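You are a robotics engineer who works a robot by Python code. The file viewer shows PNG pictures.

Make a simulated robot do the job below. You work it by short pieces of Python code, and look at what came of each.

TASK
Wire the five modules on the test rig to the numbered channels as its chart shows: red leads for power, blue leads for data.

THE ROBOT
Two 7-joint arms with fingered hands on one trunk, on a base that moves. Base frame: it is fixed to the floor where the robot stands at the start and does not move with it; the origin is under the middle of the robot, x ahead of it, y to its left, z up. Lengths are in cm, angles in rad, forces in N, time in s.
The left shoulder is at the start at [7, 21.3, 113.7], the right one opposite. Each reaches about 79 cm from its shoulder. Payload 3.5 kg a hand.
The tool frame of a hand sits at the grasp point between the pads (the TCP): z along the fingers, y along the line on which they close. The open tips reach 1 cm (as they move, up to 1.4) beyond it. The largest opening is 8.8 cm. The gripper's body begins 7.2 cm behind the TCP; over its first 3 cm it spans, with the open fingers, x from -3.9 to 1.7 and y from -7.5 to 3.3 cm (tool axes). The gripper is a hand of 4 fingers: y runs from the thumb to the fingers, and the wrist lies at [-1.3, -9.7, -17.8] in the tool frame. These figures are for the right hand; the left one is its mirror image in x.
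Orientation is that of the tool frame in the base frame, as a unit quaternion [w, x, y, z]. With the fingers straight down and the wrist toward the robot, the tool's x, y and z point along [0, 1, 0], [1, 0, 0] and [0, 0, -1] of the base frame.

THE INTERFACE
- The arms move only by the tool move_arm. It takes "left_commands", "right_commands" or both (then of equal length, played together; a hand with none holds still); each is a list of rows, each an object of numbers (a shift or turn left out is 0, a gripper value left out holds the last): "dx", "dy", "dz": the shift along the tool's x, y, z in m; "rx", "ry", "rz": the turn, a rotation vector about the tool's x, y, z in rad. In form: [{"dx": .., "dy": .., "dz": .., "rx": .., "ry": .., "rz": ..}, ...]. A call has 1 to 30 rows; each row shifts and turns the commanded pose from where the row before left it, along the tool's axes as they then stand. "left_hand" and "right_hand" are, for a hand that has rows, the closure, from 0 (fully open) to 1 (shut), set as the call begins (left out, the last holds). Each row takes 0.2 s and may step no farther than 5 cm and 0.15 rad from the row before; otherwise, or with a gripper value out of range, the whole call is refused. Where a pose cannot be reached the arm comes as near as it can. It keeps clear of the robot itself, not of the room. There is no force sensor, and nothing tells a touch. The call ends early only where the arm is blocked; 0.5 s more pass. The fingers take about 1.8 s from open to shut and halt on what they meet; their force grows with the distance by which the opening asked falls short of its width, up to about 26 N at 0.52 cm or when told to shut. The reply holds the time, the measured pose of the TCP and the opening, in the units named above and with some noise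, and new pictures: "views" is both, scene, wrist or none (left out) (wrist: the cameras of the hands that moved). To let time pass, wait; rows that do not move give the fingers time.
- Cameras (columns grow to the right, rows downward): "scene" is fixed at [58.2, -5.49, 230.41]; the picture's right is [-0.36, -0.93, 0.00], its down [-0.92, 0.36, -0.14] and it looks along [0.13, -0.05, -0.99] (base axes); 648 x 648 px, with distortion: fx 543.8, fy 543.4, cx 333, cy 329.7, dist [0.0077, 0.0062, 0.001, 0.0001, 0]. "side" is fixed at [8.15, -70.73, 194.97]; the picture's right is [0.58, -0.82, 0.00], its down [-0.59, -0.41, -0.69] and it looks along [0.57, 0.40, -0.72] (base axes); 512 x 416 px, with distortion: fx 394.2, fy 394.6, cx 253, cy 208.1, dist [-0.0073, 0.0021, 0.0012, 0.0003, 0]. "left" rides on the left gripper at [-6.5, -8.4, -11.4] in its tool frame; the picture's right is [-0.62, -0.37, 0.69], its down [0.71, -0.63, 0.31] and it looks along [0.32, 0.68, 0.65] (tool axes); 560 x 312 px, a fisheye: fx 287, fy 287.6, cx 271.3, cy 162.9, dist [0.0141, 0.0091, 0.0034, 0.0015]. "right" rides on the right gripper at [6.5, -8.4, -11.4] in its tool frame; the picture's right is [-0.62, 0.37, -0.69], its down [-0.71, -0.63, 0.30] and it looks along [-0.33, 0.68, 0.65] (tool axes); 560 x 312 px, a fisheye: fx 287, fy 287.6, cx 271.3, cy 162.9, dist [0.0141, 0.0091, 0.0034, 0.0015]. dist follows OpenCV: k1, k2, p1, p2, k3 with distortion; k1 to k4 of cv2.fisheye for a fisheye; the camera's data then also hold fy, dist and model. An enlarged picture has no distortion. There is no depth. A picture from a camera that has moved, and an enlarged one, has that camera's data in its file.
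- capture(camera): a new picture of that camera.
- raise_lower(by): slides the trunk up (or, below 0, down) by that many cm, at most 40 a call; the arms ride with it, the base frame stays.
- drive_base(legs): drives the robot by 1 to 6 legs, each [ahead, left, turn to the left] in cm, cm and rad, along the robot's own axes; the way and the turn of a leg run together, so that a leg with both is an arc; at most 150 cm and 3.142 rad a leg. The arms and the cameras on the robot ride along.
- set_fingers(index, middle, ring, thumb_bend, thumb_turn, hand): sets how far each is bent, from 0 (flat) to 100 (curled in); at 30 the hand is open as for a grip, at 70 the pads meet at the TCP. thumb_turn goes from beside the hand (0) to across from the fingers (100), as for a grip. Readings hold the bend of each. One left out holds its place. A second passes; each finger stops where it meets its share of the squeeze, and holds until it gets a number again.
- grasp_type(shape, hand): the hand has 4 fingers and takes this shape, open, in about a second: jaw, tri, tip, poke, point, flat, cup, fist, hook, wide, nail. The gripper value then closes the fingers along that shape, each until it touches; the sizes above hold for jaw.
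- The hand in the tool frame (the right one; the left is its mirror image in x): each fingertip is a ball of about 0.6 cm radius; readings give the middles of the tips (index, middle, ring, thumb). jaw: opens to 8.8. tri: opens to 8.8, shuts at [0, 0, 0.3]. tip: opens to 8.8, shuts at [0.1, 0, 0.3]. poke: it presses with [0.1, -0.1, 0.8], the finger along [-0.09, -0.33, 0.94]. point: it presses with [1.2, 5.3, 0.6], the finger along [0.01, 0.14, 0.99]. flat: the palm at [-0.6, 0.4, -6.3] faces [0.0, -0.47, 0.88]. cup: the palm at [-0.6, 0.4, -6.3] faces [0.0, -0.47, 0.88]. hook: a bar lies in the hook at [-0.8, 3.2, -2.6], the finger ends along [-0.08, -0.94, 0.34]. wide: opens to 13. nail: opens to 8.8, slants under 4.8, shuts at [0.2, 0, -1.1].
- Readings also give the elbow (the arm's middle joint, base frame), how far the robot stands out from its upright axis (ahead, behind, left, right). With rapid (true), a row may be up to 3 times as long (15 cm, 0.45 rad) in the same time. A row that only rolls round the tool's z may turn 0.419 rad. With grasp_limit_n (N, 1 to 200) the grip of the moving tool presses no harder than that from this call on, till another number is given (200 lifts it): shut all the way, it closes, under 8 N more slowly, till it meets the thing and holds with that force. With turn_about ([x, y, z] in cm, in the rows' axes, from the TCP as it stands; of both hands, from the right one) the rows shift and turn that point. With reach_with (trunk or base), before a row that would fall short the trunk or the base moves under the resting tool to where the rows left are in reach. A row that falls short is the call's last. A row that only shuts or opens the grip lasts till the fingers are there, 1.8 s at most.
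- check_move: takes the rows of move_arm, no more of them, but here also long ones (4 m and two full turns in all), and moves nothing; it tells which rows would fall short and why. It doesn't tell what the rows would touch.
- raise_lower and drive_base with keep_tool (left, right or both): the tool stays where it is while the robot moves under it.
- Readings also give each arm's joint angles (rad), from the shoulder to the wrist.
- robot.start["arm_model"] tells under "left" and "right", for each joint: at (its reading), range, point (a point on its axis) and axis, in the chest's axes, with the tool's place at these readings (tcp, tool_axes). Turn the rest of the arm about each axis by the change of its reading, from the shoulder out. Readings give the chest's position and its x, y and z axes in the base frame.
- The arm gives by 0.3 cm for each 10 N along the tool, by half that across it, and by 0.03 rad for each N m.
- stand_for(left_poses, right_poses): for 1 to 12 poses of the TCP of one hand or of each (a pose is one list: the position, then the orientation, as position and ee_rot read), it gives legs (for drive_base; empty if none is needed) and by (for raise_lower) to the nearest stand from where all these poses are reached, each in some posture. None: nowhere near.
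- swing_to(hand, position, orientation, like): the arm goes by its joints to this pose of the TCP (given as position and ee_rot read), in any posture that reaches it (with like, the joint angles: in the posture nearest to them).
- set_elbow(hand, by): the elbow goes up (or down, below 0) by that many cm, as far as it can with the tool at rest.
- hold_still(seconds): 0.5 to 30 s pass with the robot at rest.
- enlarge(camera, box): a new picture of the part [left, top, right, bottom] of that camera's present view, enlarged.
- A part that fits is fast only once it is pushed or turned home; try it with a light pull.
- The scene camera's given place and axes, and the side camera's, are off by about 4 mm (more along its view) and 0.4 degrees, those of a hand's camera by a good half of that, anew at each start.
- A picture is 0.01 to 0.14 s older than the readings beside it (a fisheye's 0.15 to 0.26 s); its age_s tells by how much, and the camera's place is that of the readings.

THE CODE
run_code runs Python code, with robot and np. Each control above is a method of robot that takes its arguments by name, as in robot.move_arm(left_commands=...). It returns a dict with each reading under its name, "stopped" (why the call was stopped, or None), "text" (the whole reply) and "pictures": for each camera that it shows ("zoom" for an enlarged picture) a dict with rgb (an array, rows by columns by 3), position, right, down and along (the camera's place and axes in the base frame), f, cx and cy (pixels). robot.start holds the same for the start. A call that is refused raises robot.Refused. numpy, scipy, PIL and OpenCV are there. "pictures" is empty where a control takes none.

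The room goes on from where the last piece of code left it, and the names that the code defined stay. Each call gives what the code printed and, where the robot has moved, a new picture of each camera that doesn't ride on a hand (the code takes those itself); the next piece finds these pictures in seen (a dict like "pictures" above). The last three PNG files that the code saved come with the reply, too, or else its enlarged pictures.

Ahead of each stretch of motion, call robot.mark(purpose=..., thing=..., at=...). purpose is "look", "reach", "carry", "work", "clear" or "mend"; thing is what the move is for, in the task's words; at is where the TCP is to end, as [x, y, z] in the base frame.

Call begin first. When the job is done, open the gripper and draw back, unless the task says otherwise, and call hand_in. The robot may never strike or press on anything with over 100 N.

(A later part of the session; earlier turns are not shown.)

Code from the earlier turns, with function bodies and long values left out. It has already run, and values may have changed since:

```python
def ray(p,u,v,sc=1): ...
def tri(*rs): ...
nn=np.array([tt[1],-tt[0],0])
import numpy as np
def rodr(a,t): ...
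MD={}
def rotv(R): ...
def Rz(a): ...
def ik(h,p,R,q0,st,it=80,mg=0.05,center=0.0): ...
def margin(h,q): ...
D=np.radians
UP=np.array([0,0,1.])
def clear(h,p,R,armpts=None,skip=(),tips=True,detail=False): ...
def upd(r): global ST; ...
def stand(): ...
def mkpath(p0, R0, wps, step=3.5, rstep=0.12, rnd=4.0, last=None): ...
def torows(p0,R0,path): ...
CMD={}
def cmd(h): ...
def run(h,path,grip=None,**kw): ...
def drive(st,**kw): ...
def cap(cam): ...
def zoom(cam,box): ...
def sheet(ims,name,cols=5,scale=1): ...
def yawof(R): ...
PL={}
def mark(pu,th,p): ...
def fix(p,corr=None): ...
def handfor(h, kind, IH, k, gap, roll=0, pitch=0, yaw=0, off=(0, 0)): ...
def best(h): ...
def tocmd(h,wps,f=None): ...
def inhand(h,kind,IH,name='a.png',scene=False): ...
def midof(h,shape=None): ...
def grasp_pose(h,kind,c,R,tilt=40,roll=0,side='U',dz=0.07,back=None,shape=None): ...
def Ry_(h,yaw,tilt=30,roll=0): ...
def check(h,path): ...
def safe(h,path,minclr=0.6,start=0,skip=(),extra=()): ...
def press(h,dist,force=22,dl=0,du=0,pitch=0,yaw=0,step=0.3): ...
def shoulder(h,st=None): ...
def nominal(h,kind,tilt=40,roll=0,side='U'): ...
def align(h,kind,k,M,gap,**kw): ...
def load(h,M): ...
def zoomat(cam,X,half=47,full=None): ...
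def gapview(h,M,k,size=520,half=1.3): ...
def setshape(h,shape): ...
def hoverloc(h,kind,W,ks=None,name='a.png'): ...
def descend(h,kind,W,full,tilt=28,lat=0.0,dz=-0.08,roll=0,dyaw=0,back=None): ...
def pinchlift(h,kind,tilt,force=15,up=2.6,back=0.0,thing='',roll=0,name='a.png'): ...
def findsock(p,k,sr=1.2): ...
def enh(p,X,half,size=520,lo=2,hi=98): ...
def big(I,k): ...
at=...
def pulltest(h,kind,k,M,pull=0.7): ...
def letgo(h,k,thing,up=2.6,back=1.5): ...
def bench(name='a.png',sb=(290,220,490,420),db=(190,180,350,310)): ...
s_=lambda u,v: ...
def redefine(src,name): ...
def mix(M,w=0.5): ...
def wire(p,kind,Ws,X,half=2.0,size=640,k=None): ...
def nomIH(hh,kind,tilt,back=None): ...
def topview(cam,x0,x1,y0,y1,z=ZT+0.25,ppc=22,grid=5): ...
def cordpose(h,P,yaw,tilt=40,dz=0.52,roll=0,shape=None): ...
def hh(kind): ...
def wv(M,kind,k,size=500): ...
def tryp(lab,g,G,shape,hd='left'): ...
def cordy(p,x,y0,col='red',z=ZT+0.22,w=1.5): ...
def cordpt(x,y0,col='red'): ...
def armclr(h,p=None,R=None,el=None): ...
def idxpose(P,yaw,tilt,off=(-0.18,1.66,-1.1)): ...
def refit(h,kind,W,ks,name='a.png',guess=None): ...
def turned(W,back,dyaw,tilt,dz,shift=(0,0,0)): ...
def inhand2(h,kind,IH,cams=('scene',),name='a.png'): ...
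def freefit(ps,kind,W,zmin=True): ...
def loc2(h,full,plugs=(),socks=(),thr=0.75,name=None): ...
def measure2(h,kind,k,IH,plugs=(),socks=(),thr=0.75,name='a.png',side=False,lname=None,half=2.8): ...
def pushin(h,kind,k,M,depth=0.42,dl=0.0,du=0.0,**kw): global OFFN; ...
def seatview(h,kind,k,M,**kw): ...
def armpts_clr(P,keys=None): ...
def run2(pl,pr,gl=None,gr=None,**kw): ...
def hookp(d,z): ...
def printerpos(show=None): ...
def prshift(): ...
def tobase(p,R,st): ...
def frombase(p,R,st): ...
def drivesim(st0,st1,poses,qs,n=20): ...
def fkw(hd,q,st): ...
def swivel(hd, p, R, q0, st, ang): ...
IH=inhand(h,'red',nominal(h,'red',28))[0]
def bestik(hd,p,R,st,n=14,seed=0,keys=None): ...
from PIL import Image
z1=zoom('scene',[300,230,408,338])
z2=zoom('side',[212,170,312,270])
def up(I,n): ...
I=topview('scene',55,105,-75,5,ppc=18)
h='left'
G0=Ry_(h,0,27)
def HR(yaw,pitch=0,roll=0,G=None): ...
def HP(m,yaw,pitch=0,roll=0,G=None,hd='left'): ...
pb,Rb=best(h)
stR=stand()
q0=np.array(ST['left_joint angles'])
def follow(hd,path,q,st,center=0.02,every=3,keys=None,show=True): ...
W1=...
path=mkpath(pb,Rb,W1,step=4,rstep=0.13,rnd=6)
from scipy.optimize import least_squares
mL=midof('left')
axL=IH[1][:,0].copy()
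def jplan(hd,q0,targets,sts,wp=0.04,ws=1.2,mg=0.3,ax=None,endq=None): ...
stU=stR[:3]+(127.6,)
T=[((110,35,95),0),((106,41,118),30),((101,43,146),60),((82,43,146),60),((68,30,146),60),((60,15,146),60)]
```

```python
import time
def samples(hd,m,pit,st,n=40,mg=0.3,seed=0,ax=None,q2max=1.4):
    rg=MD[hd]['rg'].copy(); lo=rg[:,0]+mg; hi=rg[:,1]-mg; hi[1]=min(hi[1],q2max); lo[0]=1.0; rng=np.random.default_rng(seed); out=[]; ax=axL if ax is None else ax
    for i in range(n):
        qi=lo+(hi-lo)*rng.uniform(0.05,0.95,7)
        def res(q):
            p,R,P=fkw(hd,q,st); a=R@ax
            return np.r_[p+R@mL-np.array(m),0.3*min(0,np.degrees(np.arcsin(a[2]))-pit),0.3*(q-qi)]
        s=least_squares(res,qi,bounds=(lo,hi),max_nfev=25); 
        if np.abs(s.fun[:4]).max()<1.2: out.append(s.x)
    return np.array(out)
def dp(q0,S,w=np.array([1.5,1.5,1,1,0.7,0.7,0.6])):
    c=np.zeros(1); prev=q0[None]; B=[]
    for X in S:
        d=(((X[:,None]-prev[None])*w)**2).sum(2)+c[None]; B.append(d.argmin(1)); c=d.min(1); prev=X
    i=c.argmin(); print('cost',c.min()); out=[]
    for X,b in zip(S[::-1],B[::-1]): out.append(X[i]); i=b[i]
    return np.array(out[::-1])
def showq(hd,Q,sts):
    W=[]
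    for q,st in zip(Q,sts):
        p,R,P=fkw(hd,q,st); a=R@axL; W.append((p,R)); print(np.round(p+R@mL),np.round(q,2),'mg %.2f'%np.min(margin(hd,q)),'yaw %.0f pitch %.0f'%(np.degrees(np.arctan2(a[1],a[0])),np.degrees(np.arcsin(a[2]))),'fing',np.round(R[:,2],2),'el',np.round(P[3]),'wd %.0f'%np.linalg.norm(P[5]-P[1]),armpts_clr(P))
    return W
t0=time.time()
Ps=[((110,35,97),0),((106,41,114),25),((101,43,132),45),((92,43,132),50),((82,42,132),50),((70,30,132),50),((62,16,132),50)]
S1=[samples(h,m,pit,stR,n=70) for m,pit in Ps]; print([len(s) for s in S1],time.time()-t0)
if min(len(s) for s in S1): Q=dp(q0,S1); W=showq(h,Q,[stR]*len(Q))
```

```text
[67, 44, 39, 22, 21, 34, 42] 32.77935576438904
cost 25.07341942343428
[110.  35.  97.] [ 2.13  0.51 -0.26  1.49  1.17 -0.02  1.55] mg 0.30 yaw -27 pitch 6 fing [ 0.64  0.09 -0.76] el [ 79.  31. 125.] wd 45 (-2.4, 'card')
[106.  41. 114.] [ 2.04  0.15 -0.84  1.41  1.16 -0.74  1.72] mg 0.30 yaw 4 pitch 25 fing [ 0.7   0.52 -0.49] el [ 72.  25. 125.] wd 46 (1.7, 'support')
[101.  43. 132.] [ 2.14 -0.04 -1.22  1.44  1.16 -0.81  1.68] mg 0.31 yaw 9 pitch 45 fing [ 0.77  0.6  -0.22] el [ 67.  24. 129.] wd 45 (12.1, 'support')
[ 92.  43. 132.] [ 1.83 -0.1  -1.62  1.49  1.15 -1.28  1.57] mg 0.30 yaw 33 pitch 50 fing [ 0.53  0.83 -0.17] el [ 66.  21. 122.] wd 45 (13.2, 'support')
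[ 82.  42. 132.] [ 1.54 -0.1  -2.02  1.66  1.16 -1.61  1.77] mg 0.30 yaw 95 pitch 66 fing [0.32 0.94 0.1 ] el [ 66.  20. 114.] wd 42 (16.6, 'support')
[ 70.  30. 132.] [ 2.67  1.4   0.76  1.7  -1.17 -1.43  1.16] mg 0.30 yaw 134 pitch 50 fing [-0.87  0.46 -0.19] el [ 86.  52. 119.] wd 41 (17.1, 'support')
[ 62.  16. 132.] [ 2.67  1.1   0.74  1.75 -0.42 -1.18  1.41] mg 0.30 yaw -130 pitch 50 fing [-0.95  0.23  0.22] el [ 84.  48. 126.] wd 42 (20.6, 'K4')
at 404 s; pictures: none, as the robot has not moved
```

```python
def refine(hd,q0,Q,targets,sts,wp=0.1,ws=1.0,mg=0.35,endq=None,wpos=1.0,cl=None):
    rg=MD[hd]['rg']; n=len(targets)
    def res(x):
        Qx=x.reshape(n,7); out=[]; prev=q0
        for q,(m,pit),st in zip(Qx,targets,sts):
            p,R,P=fkw(hd,q,st); a=R@axL
            out+= [(p+R@mL-np.array(m))*wpos,[wp*min(0,np.degrees(np.arcsin(a[2]))-pit)],ws*(q-prev),6*np.maximum(0,rg[:,0]+mg-q),6*np.maximum(0,q-rg[:,1]+mg),[4*max(0,q[1]-1.4)]]; prev=q
        if endq is not None: out.append(ws*(prev-endq))
        return np.concatenate(out)
    return least_squares(res,Q.ravel()).x.reshape(n,7)
stBk=(13.0,44.0,-1.242,113.6); stB=(27,-40,-0.5,113.6); stS2=(28,-22,-0.75,113.6)
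def b2w(x,y,z,st): return frombase(np.array([x,y,z]),np.eye(3),st)[0]
# seat posture
seat=handfor(h,'red',IH,'4p',1.0)
for st in (stB,stS2): print(bestik(h,*seat,st,n=10)[:2])
Ps=[((111,38,97),0),((107,43,114),25),((102,44,132),45)]+[(tuple(b2w(x,y,132,stR)),45) for x,y in((45,50),(52,30),(50,12))]
S1=[samples(h,m,pit,stR,n=80) for m,pit in Ps]; print([len(s) for s in S1])
Q=dp(q0,S1); Q=refine(h,q0,Q,Ps,[stR]*6); W=showq(h,Q,[stR]*len(Q))
```

```text
[(0.21, array([ 1.97, -0.04,  0.37,  1.25,  1.26, -0.36,  1.64]), array([ 67., -40., 123.]), (4.3, 'printer')), (0.21, array([ 2.03, -0.19,  0.09,  1.35,  0.95, -0.54,  1.82]), array([ 65., -43., 124.]), (4.3, 'printer'))]
[(0.1, array([ 1.78, -0.3 , -0.18,  0.85,  1.02, -1.01,  1.79]), array([ 63., -37., 117.]), (4.3, 'printer')), (0.1, array([ 1.63, -0.26, -0.12,  0.54,  1.36, -0.99,  1.45]), array([ 64., -36., 113.]), (4.3, 'printer'))]
[79, 56, 46, 70, 61, 67]
cost 5.97601697296703
[111.  38.  97.] [ 2.63  0.79 -0.87  1.94  0.04  1.08  0.39] mg 0.34 yaw -77 pitch -1 fing [ 0.63 -0.31 -0.71] el [ 82.  45. 130.] wd 38 (8.4, 'card')
[107.  43. 114.] [ 2.62  0.47 -1.24  2.19 -0.33  1.53  0.73] mg 0.32 yaw -81 pitch 25 fing [ 0.85 -0.48 -0.22] el [ 76.  41. 135.] wd 32 (15.6, 'card')
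[102.  44. 132.] [ 2.64  0.2  -1.52  2.2  -0.65  1.68  1.03] mg 0.31 yaw -109 pitch 45 fing [ 0.73 -0.61  0.31] el [ 70.  38. 138.] wd 31 (18.4, 'support')
[ 96.  21. 132.] [ 2.62  0.09 -1.    2.08 -0.88  1.64  1.14] mg 0.35 yaw -166 pitch 64 fing [ 0.2  -0.84  0.5 ] el [ 67.  35. 138.] wd 34 (11.4, 'support')
[ 80.   8. 132.] [ 2.67 -0.05 -0.48  2.14 -1.12  1.68  1.25] mg 0.30 yaw 91 pitch 69 fing [-0.12 -0.67  0.74] el [ 62.  33. 139.] wd 32 (18.1, 'card')
[ 62.   4. 132.] [ 2.69  0.13  0.28  2.22 -1.12  1.69  1.29] mg 0.28 yaw 23 pitch 45 fing [-0.05 -0.48  0.88] el [ 65.  34. 139.] wd 31 (23.5, 'K4')
at 404 s; pictures: none, as the robot has not moved
```

```python
def samples(hd,m,pit,st,n=40,mg=0.25,seed=0,q2max=1.4,rollmax=25):
    rg=MD[hd]['rg'].copy(); lo=rg[:,0]+mg; hi=rg[:,1]-mg; hi[1]=min(hi[1],q2max); lo[0]=0.8; rng=np.random.default_rng(seed); out=[]
    for i in range(n):
        qi=lo+(hi-lo)*rng.uniform(0.05,0.95,7)
        def res(q):
            p,R,P=fkw(hd,q,st); a=R@axL
            return np.r_[p+R@mL-np.array(m),0.3*min(0,np.degrees(np.arcsin(a[2]))-pit),0.3*max(0,abs(np.degrees(np.arcsin(R[2,1])))-rollmax),10*max(0,R[2,2]-0.4),10*max(0,R[2,0]),0.3*(q-qi)]
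        s=least_squares(res,qi,bounds=(lo,hi),max_nfev=25); 
        if np.abs(s.fun[:7]).max()<1.2: out.append(s.x)
    return np.array(out)
for st,m in [(stR,(102,44,132)),(stR,b2w(45,50,132,stR)),(stR,b2w(55,28,132,stR)),(stR,b2w(52,10,132,stR)),(stB,(63,-48,126)),(stS2,(63,-48,126)),(stB,(66,-40,112))]:
    X=samples(h,m,45 if m[2]>120 else 25,st,n=30); print('---',np.round(m),len(X))
    if len(X): 
        o=np.argsort([-np.min(margin(h,q)) for q in X])[:4]; showq(h,X[o],[st]*4)
```

```text
--- [102  44 132] 13
[102.  44. 132.] [ 2.02  0.09 -2.06  1.18 -1.   -1.23 -2.56] mg 0.45 yaw 70 pitch 48 fing [ 0.77  0.62 -0.15] el [ 70.  25. 128.] wd 50 (13.3, 'support')
[102.  44. 132.] [ 2.05  0.28 -1.9   0.85 -1.11 -1.68 -2.02] mg 0.33 yaw 101 pitch 60 fing [0.55 0.83 0.12] el [ 75.  29. 127.] wd 53 (6.6, 'support')
[102.  44. 132.] [ 1.96  0.35 -1.94  0.78 -1.21 -1.76 -1.76] mg 0.25 yaw 132 pitch 67 fing [0.45 0.82 0.36] el [ 77.  29. 125.] wd 53 (4.9, 'support')
[102.  44. 132.] [ 2.62  0.01 -0.82  1.54  1.22 -0.56  2.36] mg 0.25 yaw 56 pitch 54 fing [ 0.93  0.36 -0.04] el [ 65.  33. 138.] wd 44 (16.3, 'support')
--- [ 96.  21. 132.] 24
[ 96.  21. 132.] [ 1.38  1.4   2.    0.97 -0.75 -1.25  1.02] mg 0.56 yaw 125 pitch 79 fing [-0.89 -0.23  0.4 ] el [ 87.  50. 113.] wd 53 (8.7, 'support')
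[ 96.  21. 132.] [ 1.71  1.22  2.11  0.62  0.82 -1.58 -0.54] mg 0.42 yaw 124 pitch 62 fing [-0.95 -0.12  0.28] el [ 86.  45. 117.] wd 56 (7.4, 'card')
[ 96.  21. 132.] [ 2.22 -0.12 -1.48  0.79 -1.12 -1.59 -2.27] mg 0.28 yaw 43 pitch 45 fing [ 0.95  0.22 -0.21] el [ 64.  25. 132.] wd 53 (14.7, 'support')
[ 96.  21. 132.] [ 2.68  1.01  0.5   0.55  0.89 -1.73 -0.11] mg 0.28 yaw -115 pitch 58 fing [-0.92 -0.4   0.07] el [ 83.  47. 128.] wd 56 (11.0, 'support')
--- [ 79.   5. 132.] 25
[ 79.   5. 132.] [ 2.09  1.18  0.94  1.54 -0.82 -0.35  0.46] mg 0.65 yaw 122 pitch 69 fing [-0.87 -0.28  0.4 ] el [ 86.  45. 119.] wd 45 (7.0, 'support')
[ 79.   5. 132.] [ 1.67  1.3   1.94  1.62  0.28 -0.54  0.66] mg 0.63 yaw -81 pitch 74 fing [-0.83 -0.38  0.4 ] el [ 87.  47. 116.] wd 45 (10.9, 'support')
[ 79.   5. 132.] [ 2.31  1.2   0.68  1.78 -0.84  0.07  0.08] mg 0.63 yaw 140 pitch 63 fing [-0.73 -0.55  0.4 ] el [ 86.  47. 120.] wd 40 (10.8, 'card')
[ 79.   5. 132.] [ 2.37  0.9   1.04  0.99  0.42 -1.32  0.37] mg 0.60 yaw -140 pitch 53 fing [-1.   -0.09 -0.05] el [ 82.  41. 127.] wd 54 (9.4, 'support')
--- [ 61.   2. 132.] 26
[ 61.   2. 132.] [ 1.88  0.79  1.45  1.29 -0.41 -1.09  1.18] mg 0.91 yaw -123 pitch 69 fing [-0.87  0.29  0.4 ] el [ 82.  33. 120.] wd 50 (13.7, 'support')
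[ 61.   2. 132.] [ 2.13  0.87  1.39  1.44  0.09 -0.84  0.03] mg 0.84 yaw 157 pitch 45 fing [-0.96  0.08 -0.27] el [ 83.  37. 125.] wd 48 (18.5, 'support')
[ 61.   2. 132.] [ 2.15  0.85  1.39  1.41  0.15 -0.89  0.04] mg 0.82 yaw 160 pitch 45 fing [-0.95  0.1  -0.29] el [ 82.  37. 125.] wd 49 (18.8, 'support')
[ 61.   2. 132.] [ 2.19  0.71  1.26  1.18  0.09 -1.25  0.65] mg 0.76 yaw -161 pitch 53 fing [-0.96  0.28 -0.04] el [ 80.  34. 127.] wd 52 (17.7, 'support')
--- [ 63 -48 126] 20
[ 63. -48. 126.] [ 1.58  0.86  1.7   1.7  -0.61 -1.44  1.36] mg 0.57 yaw -117 pitch 67 fing [-0.89  0.21  0.4 ] el [ 72. -17. 114.] wd 43 (8.0, 'card')
[ 63. -48. 126.] [ 1.18  0.82  2.07  1.83 -0.45 -1.2   0.74] mg 0.49 yaw 92 pitch 78 fing [-0.88  0.27  0.4 ] el [ 71. -17. 107.] wd 40 (6.9, 'card')
[ 63. -48. 126.] [ 2.07  0.87  1.41  1.64  0.03 -1.53  0.5 ] mg 0.48 yaw -158 pitch 51 fing [-0.98  0.2  -0.08] el [ 70. -16. 123.] wd 44 (13.1, 'card')
[ 63. -48. 126.] [ 2.19  0.99  0.79  1.93 -0.99 -0.92  1.12] mg 0.47 yaw -104 pitch 78 fing [-0.91 -0.08  0.4 ] el [ 69. -12. 123.] wd 37 (11.4, 'support')
--- [ 63 -48 126] 19
[ 63. -48. 126.] [ 1.74  0.82  1.53  1.62 -0.31 -1.1   1.03] mg 0.89 yaw -109 pitch 67 fing [-0.91  0.09  0.4 ] el [ 77. -12. 117.] wd 45 (3.0, 'card')
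[ 63. -48. 126.] [ 2.22  0.69  1.22  1.46  0.1  -1.29  0.43] mg 0.72 yaw -159 pitch 45 fing [-0.97  0.15 -0.21] el [ 74. -13. 128.] wd 48 (9.3, 'support')
[ 63. -48. 126.] [ 1.34  0.68  1.92  1.57 -0.37 -1.1   0.58] mg 0.64 yaw 92 pitch 79 fing [-0.87  0.3   0.4 ] el [ 77. -16. 109.] wd 45 (2.8, 'card')
[ 63. -48. 126.] [ 2.09  0.88  0.88  1.94 -0.83 -0.42  0.65] mg 0.58 yaw 164 pitch 86 fing [-0.9  -0.18  0.4 ] el [ 76.  -8. 122.] wd 37 (6.6, 'support')
--- [ 66 -40 112] 19
[ 66. -40. 112.] [ 0.85  1.1   1.99  1.81 -0.67 -1.47  0.62] mg 0.54 yaw 105 pitch 81 fing [-0.91  0.14  0.4 ] el [ 67.  -9. 104.] wd 40 (6.2, 'card')
[ 66. -40. 112.] [ 2.27  1.17  0.3   1.94 -0.93 -1.21  0.9 ] mg 0.54 yaw -90 pitch 67 fing [-0.89 -0.21  0.4 ] el [ 66.  -6. 119.] wd 37 (8.3, 'card')
[ 66. -40. 112.] [ 2.18  1.16  0.85  1.84  0.1  -1.49  0.09] mg 0.52 yaw -142 pitch 58 fing [-1.    0.05  0.06] el [ 67.  -8. 120.] wd 40 (9.1, 'card')
[ 66. -40. 112.] [ 2.11  1.4   0.54  2.07 -0.67 -1.06  0.48] mg 0.44 yaw -97 pitch 82 fing [-0.86 -0.31  0.4 ] el [ 63.  -3. 115.] wd 35 (8.1, 'card')
at 404 s; pictures: none, as the robot has not moved
```

```python
stBu=(27,-40,-0.5,127.6); stRu=stR[:3]+(127.6,)
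print(bestik(h,*seat,stBu,n=10)[:2])
def eq(W,st): return [frombase(*tobase(p,R,st),stand()) for p,R in W]   # same chest-relative pose at the present stand
def BP(x,y,z,yaw,pitch,roll=0,st=None):
    st=st or stand(); return frombase(*HP((x,y,z),yaw,pitch,roll),st)
def ckrows(hd,W,step=9,rstep=0.35):
    path=mkpath(*cmd(hd),W,step=step,rstep=rstep,rnd=4); t=robot.check_move(**{hd+'_commands':torows(*cmd(hd),path[:30])})['text'].split('\n')[0][:330]; return len(path),t
for y1,p1 in((-95,60),(-110,60),(-80,70)):
  for y2,y3,y4 in((-50,-70,-85),(-70,-90,-100)):
    A=[HP((110,36,95),-95,5),HP((106,42,113),(y1-95)/2,35),HP((102,43,132),y1,p1)]
    Bq=[BP(47,50,132,y2,65),BP(55,28,132,y3,65),BP(37,10,132,y4,60)]
    C=eq([HP((63.5,-48.5,140.5),y4-28.6,55),HP((66,-39,126),-105,35),HP((78,-31,110),-70,10),HP((86,-37,99),-25,0),(seat[0]-nn*2+UP*1.5,seat[1]),seat],stBu)
    print(y1,p1,y2,ckrows(h,A+Bq+C))
```

```text
[(0.28, array([ 1.55, -0.08,  0.32,  0.89,  1.19, -0.27,  1.66]), array([ 68., -42., 124.]), (4.3, 'printer')), (0.23, array([ 1.6 , -0.17,  0.09,  1.  ,  0.99, -0.43,  1.84]), array([ 67., -43., 126.]), (4.3, 'printer'))]
-95 60 -50 (24, 'left hand would fall short: row 15, 16, 17, 18, 19, 20, 21, 22, 23, 24 (row 15: joint 4 at its end (1 is at the shoulder); short by 1.3 cm and 0.017 rad; another posture of the arm reaches the last pose; with reach_with the robot looks for a place from which the rows are in reach)')
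-95 60 -70 (24, 'left hand would fall short: row 16, 17, 18, 19, 20, 21, 22, 23, 24 (row 16: joint 4 at its end (1 is at the shoulder); short by 3.4 cm and 0.105 rad; another posture of the arm reaches the last pose; with reach_with the robot looks for a place from which the rows are in reach)')
-110 60 -50 (24, 'left hand would fall short: row 15, 16, 17, 18, 19, 20, 21, 22, 23, 24 (row 15: joint 4 at its end (1 is at the shoulder); short by 1.3 cm and 0.017 rad; another posture of the arm reaches the last pose; with reach_with the robot looks for a place from which the rows are in reach)')
-110 60 -70 (24, 'left hand would fall short: row 16, 17, 18, 19, 20, 21, 22, 23, 24 (row 16: joint 4 at its end (1 is at the shoulder); short by 3.9 cm and 0.105 rad; another posture of the arm reaches the last pose; with reach_with the robot looks for a place from which the rows are in reach)')
-80 70 -50 (24, 'left hand would fall short: row 15, 16, 17, 18, 19, 20, 21, 22, 23, 24 (row 15: joint 4 at its end (1 is at the shoulder); short by 1.2 cm and 0.017 rad; another posture of the arm reaches the last pose; with reach_with the robot looks for a place from which the rows are in reach)')
-80 70 -70 (24, 'left hand would fall short: row 16, 17, 18, 19, 20, 21, 22, 23, 24 (row 16: joint 4 at its end (1 is at the shoulder); short by 2.9 cm and 0.087 rad; another posture of the arm reaches the last pose; with reach_with the robot looks for a place from which the rows are in reach)')
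at 404 s; pictures: scene, side
```

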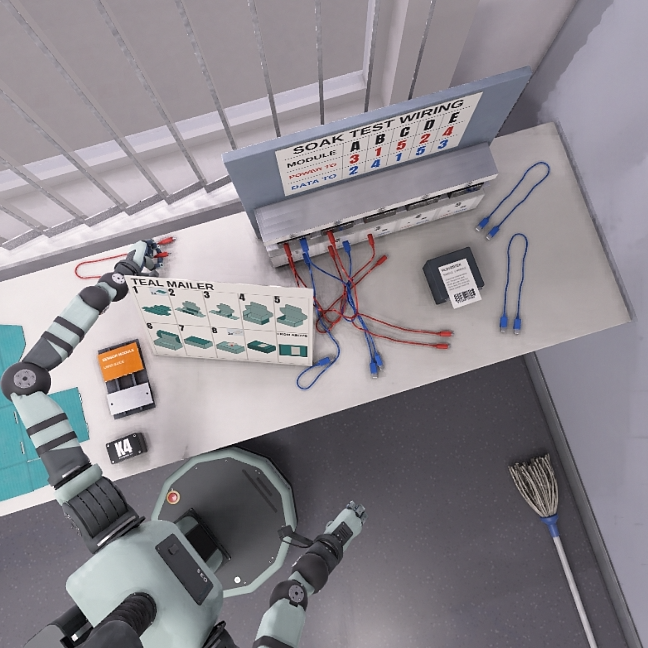

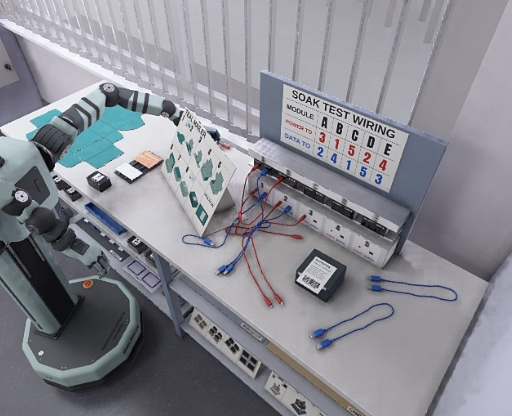

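```python
WR=np.array([1.26,-9.69,-17.79])
def wds(W,st=None): return [round(float(np.linalg.norm(p+R@WR-shoulder('left',st))),0) for p,R in W]
A=[HP((110,36,95),-95,5),HP((106,42,113),-100,35),HP((102,43,132),-105,58)]
Bq=[BP(48,48,132,-70,60),BP(53,26,132,-105,55),BP(37,10,132,-130,52)]
Cw=[HP((63.5,-48.5,140.5),-158,48),HP((67,-40,126),-145,28),HP((77,-32,111),-95,5),HP((86,-36,100),-35,0),(seat[0]-nn*2+UP*1.5,seat[1]),seat]
W=A+Bq+eq(Cw,stBu); path=mkpath(*cmd(h),W,step=9,rstep=0.35,rnd=4); print(wds(path)); print(ckrows(h,W))
pB=mkpath(*frombase(*tobase(*Bq[-1],stand()),stBu),Cw,step=4,rstep=0.13,rnd=4)
qq=bestik(h,*pB[0],stBu,n=10)[0]; print(qq)
follow(h,pB,qq[1],stBu,center=0.03)
```

```text
[48.0, 44.0, 43.0, 44.0, 44.0, 45.0, 46.0, 47.0, 49.0, 49.0, 50.0, 48.0, 44.0, 39.0, 35.0, 32.0, 29.0, 27.0, 25.0, 25.0, 29.0, 35.0, 43.0, 49.0, 52.0]
(25, 'every row is in reach')
(0.59, array([ 2.1 ,  1.16,  1.6 ,  1.93,  0.23, -0.91,  0.25]), array([ 67.,  -8., 135.]), (17.2, 'support'))
0 [ 63. -49. 143.] [ 2.11  1.16  1.59  1.93  0.23 -0.91  0.25] mg 0.59 e 0.0 el [ 67.  -8. 135.] wd 38 (17.2, 'support')
3 [ 64. -45. 133.] [ 2.16  1.39  1.46  2.13  0.51 -0.83 -0.13] mg 0.38 e 0.0 el [ 63.  -3. 132.] wd 33 (16.8, 'support')
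6 [ 67. -40. 124.] [ 2.15  1.62  1.44  2.27  0.83 -0.63 -0.47] mg 0.25 e 0.0 el [ 59.   1. 128.] wd 30 (16.0, 'support')
9 [ 72. -36. 117.] [ 2.08  1.75  1.46  2.37  0.97 -0.28 -0.47] mg 0.14 e 0.0 el [ 56.   2. 126.] wd 27 (16.0, 'support')
12 [ 76. -33. 111.] [ 1.95  1.78  1.42  2.45  0.98  0.17 -0.39] mg 0.07 e 0.0 el [ 55.   3. 126.] wd 25 (16.5, 'support')
15 [ 80. -34. 107.] [1.84 1.54 1.31 2.44 1.07 0.64 0.06] mg 0.07 e 0.0 el [ 61.  -1. 128.] wd 25 (15.6, 'support')
18 [ 83. -35. 103.] [2.09 0.93 0.75 2.29 1.25 0.78 0.98] mg 0.21 e 0.0 el [ 70. -13. 135.] wd 29 (14.9, 'support')
21 [ 86. -36.  99.] [2.07 0.3  0.41 1.99 1.09 0.42 1.6 ] mg 0.37 e 0.0 el [ 70. -31. 139.] wd 36 (13.4, 'printer')
24 [ 89. -40.  94.] [ 1.84  0.01  0.34  1.49  1.09 -0.04  1.82] mg 0.38 e 0.0 el [ 69. -39. 133.] wd 45 (7.9, 'label')
27 [ 92. -41.  90.] [ 1.58 -0.13  0.2   0.95  1.09 -0.36  1.75] mg 0.27 e 0.0 el [ 67. -42. 125.] wd 52 (4.3, 'printer')
at 404 s; pictures: scene, side
```

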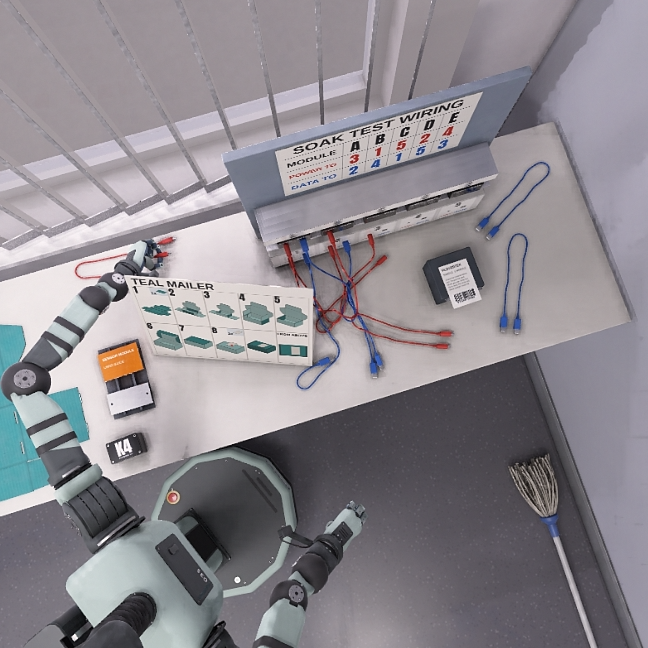

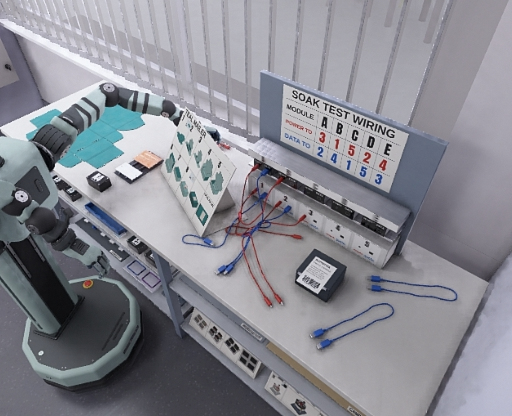

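```python
path=mkpath(*cmd(h),tocmd(h,A),step=3.4,rstep=0.1,rnd=5); print(len(path))
safe(h,path,minclr=0.8)
mark('carry','red lead to channel 4',path[-1][0]); run(h,path)
print(ST['left_joint angles'],ST['left_elbow'],ST['left_opening'])
mark('carry','red lead to channel 4',path[-1][0]+UP*14); r=robot.raise_lower(by=14); upd(r); CMD.pop('left',None); CMD.pop('right',None)
print(r['text'][:300]); print(ST['left_position'],ST['trunk travel left (down, up)'],stand())
IH1,I=inhand(h,'red',IH)
print(IH1[0]-IH[0],np.degrees(rotv(IH[1].T@IH1[1])))
```

```text
18
left 18 rows; worst clr (2.77, 'card', 1) min margin 0.25 max err 0.00 q [ 1.38  2.3   2.31  1.52  0.61 -0.71  0.02] elbow [ 73.73  71.95 119.01]
every row is in reach
left t=408.8 at [101.61  41.65 131.77] err [-0.17 -0.33 -0.01] rot err deg [0.16 0.05 0.02] open 0.78
[1.604, 2.105, 2.496, 1.44, 1.094, -0.541, -0.236] [77.62, 69.45, 115.7] 0.78
time: 411.4
left_position: [101.5, 41.83, 145.86]
left_ee_rot: [0.414, 0.585, 0.445, -0.537]
left_opening: 0.78
left_shape: nail
left_bend: [74.0, 100.0, 100.0, 50.0, 100.0]
left_fingertips: [[-0.41, 0.84, -1.09], [0.71, -0.12, -5.06], [2.19, -0.35, -5.59], [-0.24, -1.16, -1.2]]
left_joint angles: [
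[101.5, 41.83, 145.86] [-84.0, 0.0] (34.58, 47.79, -1.242, 127.64)
fit n [61] med|r| 0.001 inl 0.98
in hand: pinch at [-2.27  0.01 -0.06] tilt 22.1 yaw -2.6 roll 0.2 bias -0.007
[-0.1  -0.03 -0.16] [-0.   -4.91 -0.55]
at 412 s; pictures: scene, side, a.png
```

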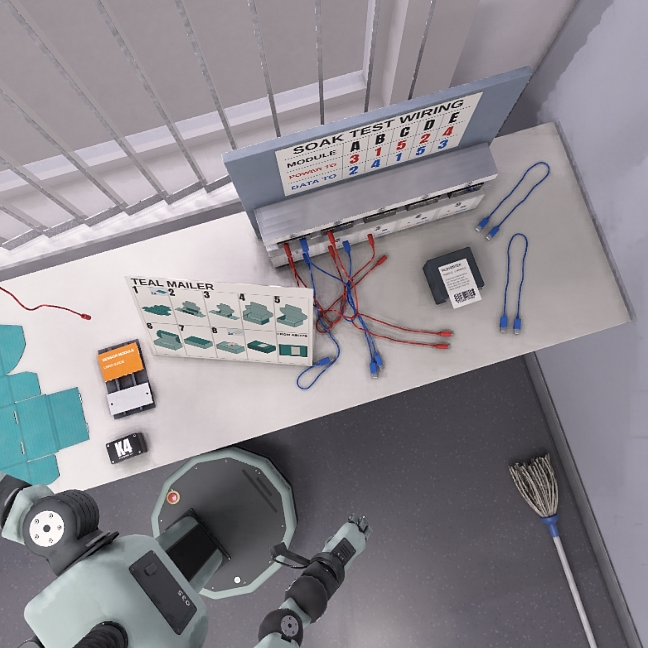

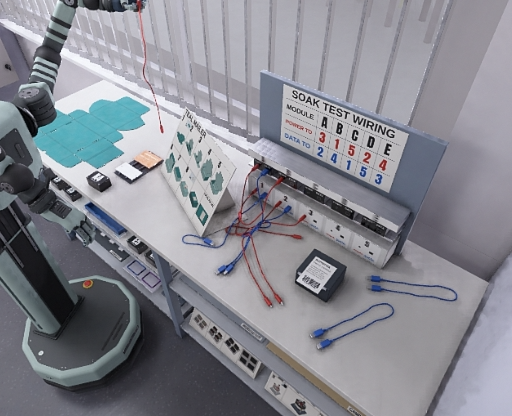

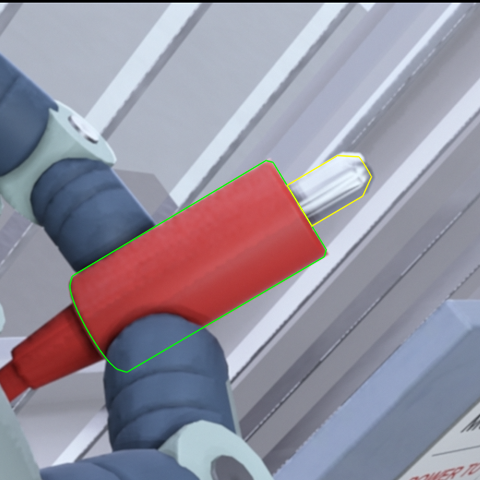

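```python
IH=IH1; axL=IH[1][:,0].copy()
ps=cap('scene'); pd=cap('side')
print('free end',tri(ray(fix(ps),90,318),ray(fix(pd),163,133)) if True else '')
st1=(11,41,-1.21,127.6)
Bq=[BP(42,46,132,-75,62),BP(48,26,132,-108,58),BP(37,10,132,-130,55)]
print(ckrows(h,Bq)); print(wds(mkpath(*cmd(h),Bq,step=9,rstep=0.35)))
print([np.round(frombase(*tobase(p,R,stand()),st1)[0]) for p,R in [best(h)]+Bq])
drivesim(stand(),st1,{'left':best('left'),'right':best('right')},{hd:np.array(ST[hd+'_joint angles']) for hd in('left','right')})
```

```text
free end (array([102.18,  44.18,  93.03]), [0.105, 0.105])
(9, 'every row is in reach')
[45.0, 45.0, 46.0, 46.0, 46.0, 46.0, 42.0, 40.0, 39.0]
[array([ 78.,  37., 146.]), array([ 68.,  17., 146.]), array([ 51.,   5., 146.]), array([ 32.,  10., 146.])]
[(8.4, 'base d-60', '', 0.0), (9.0, None, 'left', 0.0), (9.0, None, 'right', 0.0), (9.0, None, 'left', 0.05)]
at 412 s; pictures: scene, side
```

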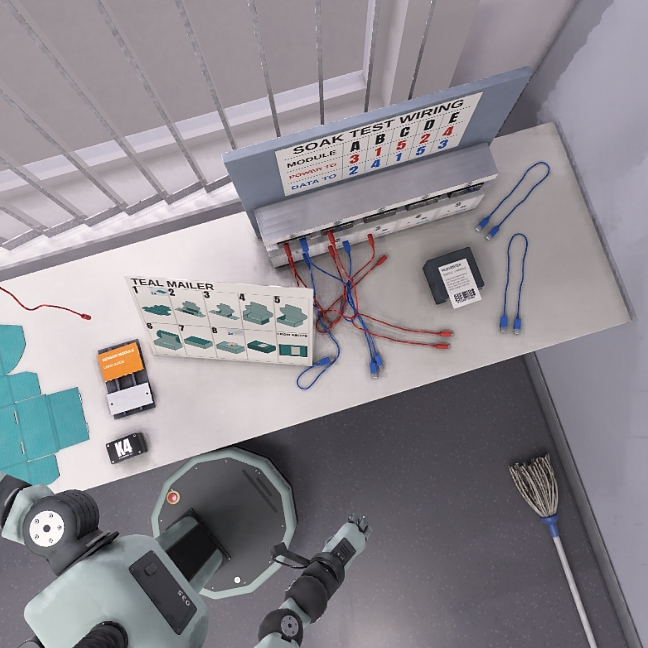

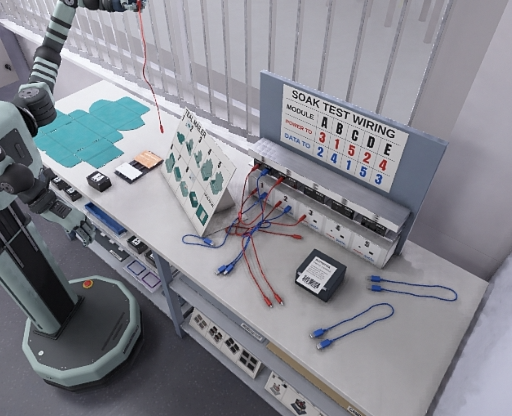

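```python
mark('carry','red lead to channel 4',[78,37,146]); drive(st1); CMD.pop('left',None); CMD.pop('right',None); print(stand())
Bq=[BP(42,46,132,-75,62),BP(48,26,132,-108,58),BP(37,10,132,-130,55)]
path=mkpath(*cmd(h),Bq,step=3.2,rstep=0.1,rnd=8); print(len(path))
safe(h,path,minclr=3)
mark('carry','red lead to channel 4',path[-1][0]); run(h,path)
print(ST['left_joint angles'],ST['left_elbow'],ST['left_opening'])
IH1,I=inhand(h,'red',IH)
drivesim(stand(),stBu,{'left':best('left'),'right':best('right')},{hd:np.array(ST[hd+'_joint angles']) for hd in('left','right')})
```

```text
stand [ 11.19  41.19  -1.2  127.55] wanted [ 11.    41.    -1.21 127.6 ] None
(11.19, 41.19, -1.204, 127.55)
21
left 21 rows; worst clr (33.69, 'support', 6) min margin 0.05 max err 10.55 q [ 0.06  2.52  2.52  2.33 -1.42 -0.59  0.53] elbow [ 51.46  48.11 150.56]
every row is in reach
left t=420.2 at [ 32.91  10.58 145.67] err [ 0.16 -0.02  0.05] rot err deg [-0.08 -0.13 -0.04] open 0.72
[1.698, 1.077, 2.196, 1.885, 0.548, -0.885, 0.195] [62.55, 36.68, 131.66] 0.72
fit n [60] med|r| 0.002 inl 1.00
in hand: pinch at [-2.25  0.02 -0.09] tilt 21.2 yaw -1.5 roll 0.2 bias -0.008
[(9.0, 'base d-60', '', 1.0), (9.0, None, 'left', 0.0), (9.0, None, 'right', 0.0), (9.0, None, 'left', 0.05)]
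at 422 s; pictures: scene, side, a.png
```

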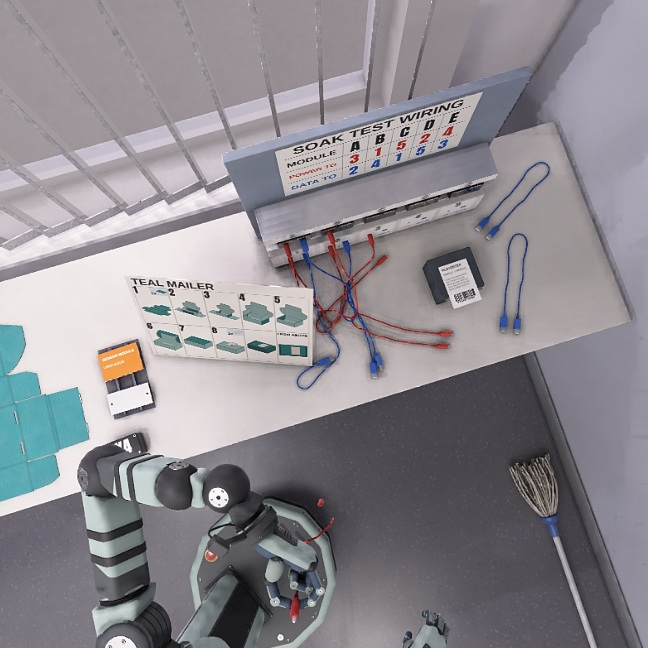

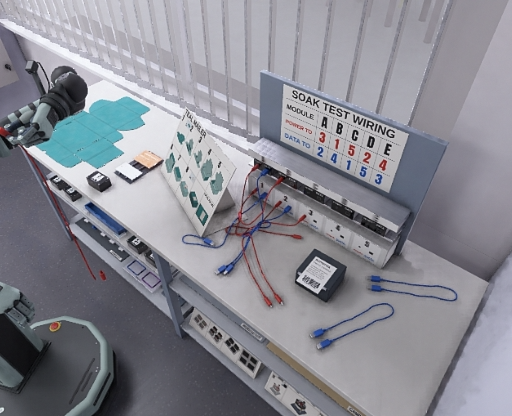

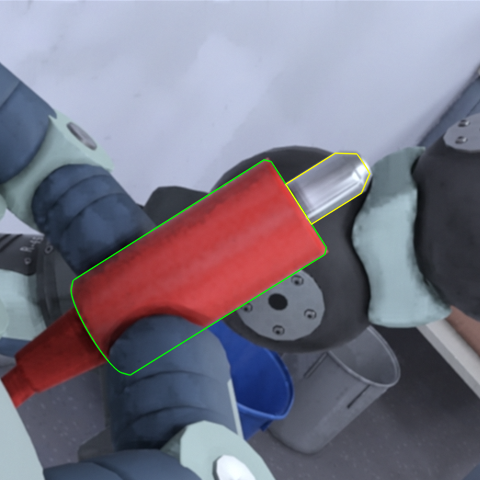

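```python
IH=IH1; axL=IH[1][:,0].copy()
ps=cap('scene'); pd=cap('side'); 
sheet([zoom('scene',[290,470,370,550])['rgb'],zoom('side',[70,240,130,300])['rgb']],'a.png',2)
print(PL['r3b'])
def Wof(k):
    return PL[k]
NI=nominal(h,'red',29)
tg={'4p':handfor(h,'red',NI,'4p',-0.9),'5p':handfor(h,'red',NI,'5p',-0.9),'Dp':handfor(h,'red',NI,'Dp',-0.9),'r3b':grasp_pose(h,'red',*PL['r3b'],tilt=28),'r2f':grasp_pose(h,'red',*PL['r2f'],tilt=28)}
for st in [(27,-40,-0.5,127.6),(27,-37,-0.6,127.6),(28,-35,-0.7,127.6),(29,-36,-0.8,127.6)]:
    print(st)
    for k,(p,R) in tg.items():
        b=bestik(h,p,R,st,n=8); print('  ',k,b[0] if b else None,wds([(p,R)],st))
```

```text
(array([ 62.  , -39.17,  86.78]), array([[-0.41,  0.91,  0.  ],
       [-0.91, -0.41,  0.  ],
       [ 0.  ,  0.  ,  1.  ]]))
(27, -40, -0.5, 127.6)
   4p (0.3, array([ 1.51, -0.09,  0.3 ,  0.79,  1.17, -0.25,  1.6 ]), array([ 67., -42., 123.]), (4.4, 'printer')) [53.0]
   5p (0.15, array([ 1.15, -0.12,  2.18,  0.18,  0.46,  1.45, -0.06]), array([ 64., -43., 117.]), (5.5, 'printer')) [59.0]
   Dp (0.23, array([ 1.93, -0.17,  0.08,  1.24,  0.96, -0.47,  1.8 ]), array([ 66., -43., 135.]), (7.3, 'rigtop')) [49.0]
   r3b (0.29, array([ 1.4 ,  0.82,  0.06,  2.23, -1.14,  0.64, -1.36]), array([ 71., -15., 121.]), (7.3, 'table')) [30.0]
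   r2f (0.82, array([ 1.77,  0.57, -0.01,  1.69, -0.13,  0.71,  0.38]), array([ 73., -23., 130.]), (7.3, 'table')) [43.0]
(27, -37, -0.6, 127.6)
   4p (0.29, array([ 1.57, -0.11,  0.06,  0.95,  0.98, -0.43,  1.85]), array([ 67., -43., 125.]), (4.4, 'printer')) [53.0]
   5p (0.13, array([ 1.16, -0.07,  2.22,  0.16,  0.51,  1.46,  0.01]), array([ 65., -43., 118.]), (5.5, 'printer')) [58.0]
   Dp (0.28, array([ 1.94, -0.12,  0.06,  1.28,  0.96, -0.49,  1.84]), array([ 66., -42., 136.]), (7.3, 'rigtop')) [49.0]
   r3b (0.26, array([ 1.29,  0.89,  0.16,  2.25, -1.2 ,  0.69, -1.44]), array([ 72., -15., 120.]), (7.3, 'table')) [30.0]
   r2f (0.77, array([ 1.77,  0.46, -0.16,  1.74, -0.14,  0.77,  0.62]), array([ 74., -27., 130.]), (7.3, 'table')) [42.0]
(28, -35, -0.7, 127.6)
   4p (0.37, array([ 1.63, -0.03,  0.08,  1.1 ,  0.97, -0.39,  1.94]), array([ 69., -43., 127.]), (4.4, 'printer')) [51.0]
   5p (0.18, array([ 1.29, -0.16, -1.1 ,  0.22, -0.84, -1.19, -2.81]), array([ 67., -43., 118.]), (5.5, 'printer')) [57.0]
   Dp (0.35, array([ 1.98, -0.05,  0.05,  1.39,  0.95, -0.46,  1.92]), array([ 68., -43., 137.]), (7.3, 'rigtop')) [47.0]
   r3b (0.21, array([ 0.83,  1.18,  0.74,  2.3 , -1.05,  0.66, -1.65]), array([ 71.,  -8., 117.]), (7.3, 'table')) [29.0]
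   r2f (0.69, array([ 1.8 ,  0.58, -0.16,  1.83, -0.13,  0.85,  0.59]), array([ 77., -26., 130.]), (7.3, 'table')) [41.0]
(29, -36, -0.8, 127.6)
   4p (0.51, array([ 1.71,  0.11,  0.07,  1.34,  0.93, -0.27,  2.05]), array([ 72., -45., 129.]), (4.4, 'printer')) [48.0]
   5p (0.26, array([ 1.5 , -0.14, -0.03,  0.79,  1.03, -0.67,  1.92]), array([ 67., -50., 123.]), (5.5, 'printer')) [54.0]
   Dp (0.48, array([ 2.06,  0.08,  0.01,  1.6 ,  0.92, -0.36,  2.01]), array([ 70., -44., 139.]), (7.3, 'rigtop')) [44.0]
   r3b (0.17, array([ 0.67,  1.2 ,  0.7 ,  2.32, -1.29,  0.58, -1.76]), array([ 73., -12., 116.]), (6.6, 'card')) [28.0]
   r2f (0.62, array([ 1.69,  0.41, -0.47,  1.89, -0.35,  0.97,  0.84]), array([ 77., -36., 128.]), (7.3, 'table')) [39.0]
at 427 s; pictures: a.png
```

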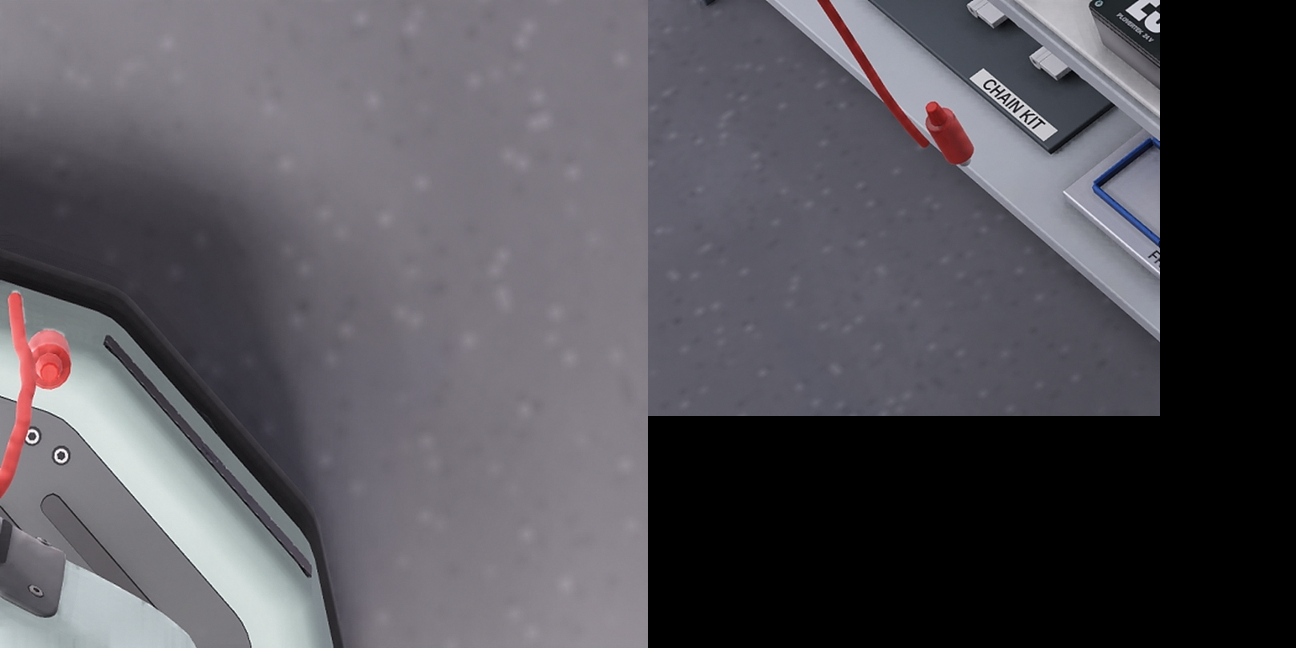

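```python
stD=(27.5,-35.5,-0.72,127.6)
drivesim(stand(),stD,{'left':best('left'),'right':best('right')},{hd:np.array(ST[hd+'_joint angles']) for hd in('left','right')})
pe=frombase(*tobase(*best(h),stand()),stD)[0]; print(pe)
mark('carry','red lead to channel 4',pe); drive(stD); CMD.pop('left',None); CMD.pop('right',None); print(stand(),ST['left_position'])
IH1,I=inhand(h,'red',IH,name=None)
ims=[]
for i in range(3):
    ims+= [cap('side')['rgb'][170:416,150:420]]
sheet(ims,'a.png',3,scale=2)
```

```text
[(8.8, 'base d-60', '', 1.0), (9.0, None, 'left', 0.0), (9.0, None, 'right', 0.0), (9.0, None, 'left', 0.05)]
[ 61.08 -52.51 145.39]
stand [ 27.44 -35.41  -0.71 127.78] wanted [ 27.5  -35.5   -0.72 127.6 ] None
(27.44, -35.41, -0.706, 127.78) [61.19, -51.4, 145.67]
fit n [61] med|r| 0.002 inl 0.98
in hand: pinch at [-2.25  0.02 -0.09] tilt 20.2 yaw -1.7 roll 0.3 bias -0.005
at 440 s; pictures: scene, side, a.png
```

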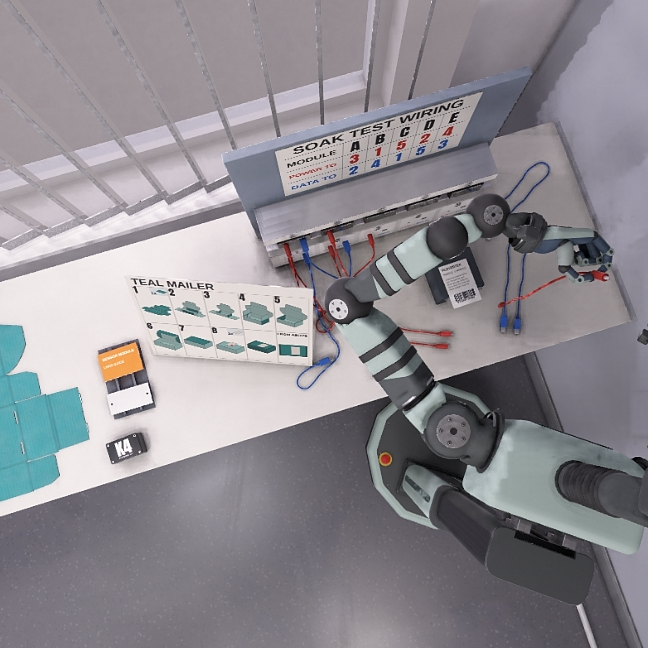

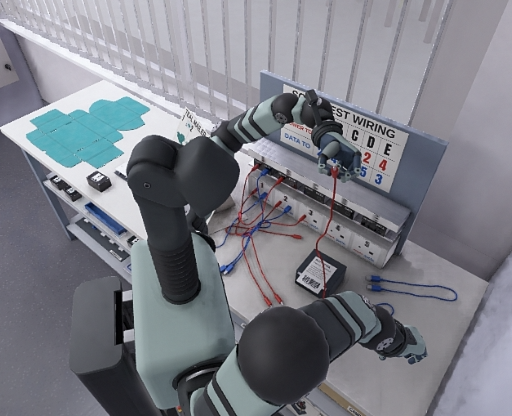

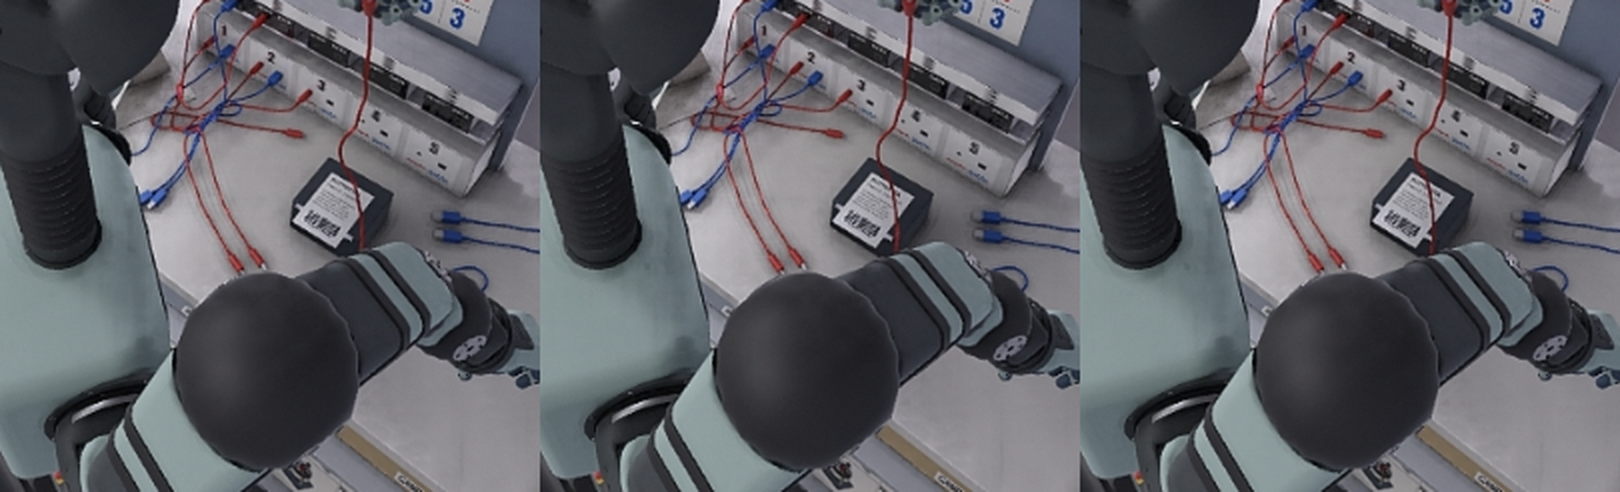

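```python
IH=IH1; axL=IH[1][:,0].copy()
ps=cap('scene'); print('free end',at(ps,(502,306),94.5), 'pinch',best(h)[0]+best(h)[1]@mL, ST['left_joint angles'])
for ro in (0,15,25,35):
    for pit in (0,):
        s_=handfor(h,'red',IH,'4p',-0.88,roll=ro,pitch=pit); print(ro,clear(h,*s_,detail=True))
for ro in (-15,-25,-35):
    s_=handfor(h,'red',IH,'4p',-0.88,roll=ro); print(ro,clear(h,*s_,detail=True))
for m,pit in [((60.5,-48.5,139.5),50),((66,-41,131),38),((72,-35,122),22),((78,-29,113),10),((85,-30,104),0),((89,-38,97),0)]:
    print(m,{y:wds([HP(m,y,pit)])[0] for y in(-175,-150,-125,-100,-75,-50,-25,0)})
```

```text
free end [ 66.14 -54.29  94.5 ] pinch [ 62.35 -51.33 146.02] [1.696, 1.079, 2.196, 1.887, 0.546, -0.881, 0.195]
0 {'table': 4.3, 'rig': 1.6, 'printer': 3.8, 'rigtop': -1.1, 'mod2': 5.7, 'mod3': 1.5, 'mod4': -1.0}
15 {'table': 3.9, 'rig': 1.6, 'printer': 3.4, 'label': 5.2, 'rigtop': -1.1, 'mod3': 3.9, 'mod4': -1.4}
25 {'table': 3.4, 'rig': 1.4, 'printer': 2.5, 'label': 4.6, 'rigtop': 0.2, 'mod3': 4.6, 'mod4': 0.8}
35 {'table': 2.9, 'rig': -1.0, 'printer': 1.8, 'label': 4.0, 'rigtop': 2.7, 'mod3': 4.9, 'mod4': 3.3}
-15 {'table': 3.9, 'rig': 1.6, 'printer': 4.1, 'rigtop': -1.1, 'mod2': 5.3, 'mod3': -0.4, 'mod4': 2.6, 'plug3p': 5.7}
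-25 {'table': 3.6, 'rig': 1.6, 'printer': 4.3, 'rigtop': -1.1, 'mod2': 4.9, 'mod3': 0.3, 'mod4': 5.3, 'plug3p': 5.6}
-35 {'table': 3.1, 'rig': 1.6, 'printer': 4.6, 'rigtop': -1.1, 'mod2': 4.0, 'mod3': 0.5, 'plug3p': 5.4}
(60.5, -48.5, 139.5) {-175: 35.0, -150: 28.0, -125: 22.0, -100: 17.0, -75: 18.0, -50: 23.0, -25: 30.0, 0: 37.0}
(66, -41, 131) {-175: 36.0, -150: 29.0, -125: 22.0, -100: 15.0, -75: 12.0, -50: 15.0, -25: 21.0, 0: 29.0}
(72, -35, 122) {-175: 38.0, -150: 33.0, -125: 26.0, -100: 19.0, -75: 13.0, -50: 12.0, -25: 17.0, 0: 24.0}
(78, -29, 113) {-175: 42.0, -150: 37.0, -125: 31.0, -100: 25.0, -75: 19.0, -50: 17.0, -25: 20.0, 0: 25.0}
(85, -30, 104) {-175: 47.0, -150: 43.0, -125: 37.0, -100: 32.0, -75: 28.0, -50: 28.0, -25: 30.0, 0: 35.0}
(89, -38, 97) {-175: 53.0, -150: 48.0, -125: 43.0, -100: 38.0, -75: 36.0, -50: 36.0, -25: 39.0, 0: 44.0}
at 442 s; pictures: none, as the robot has not moved
```

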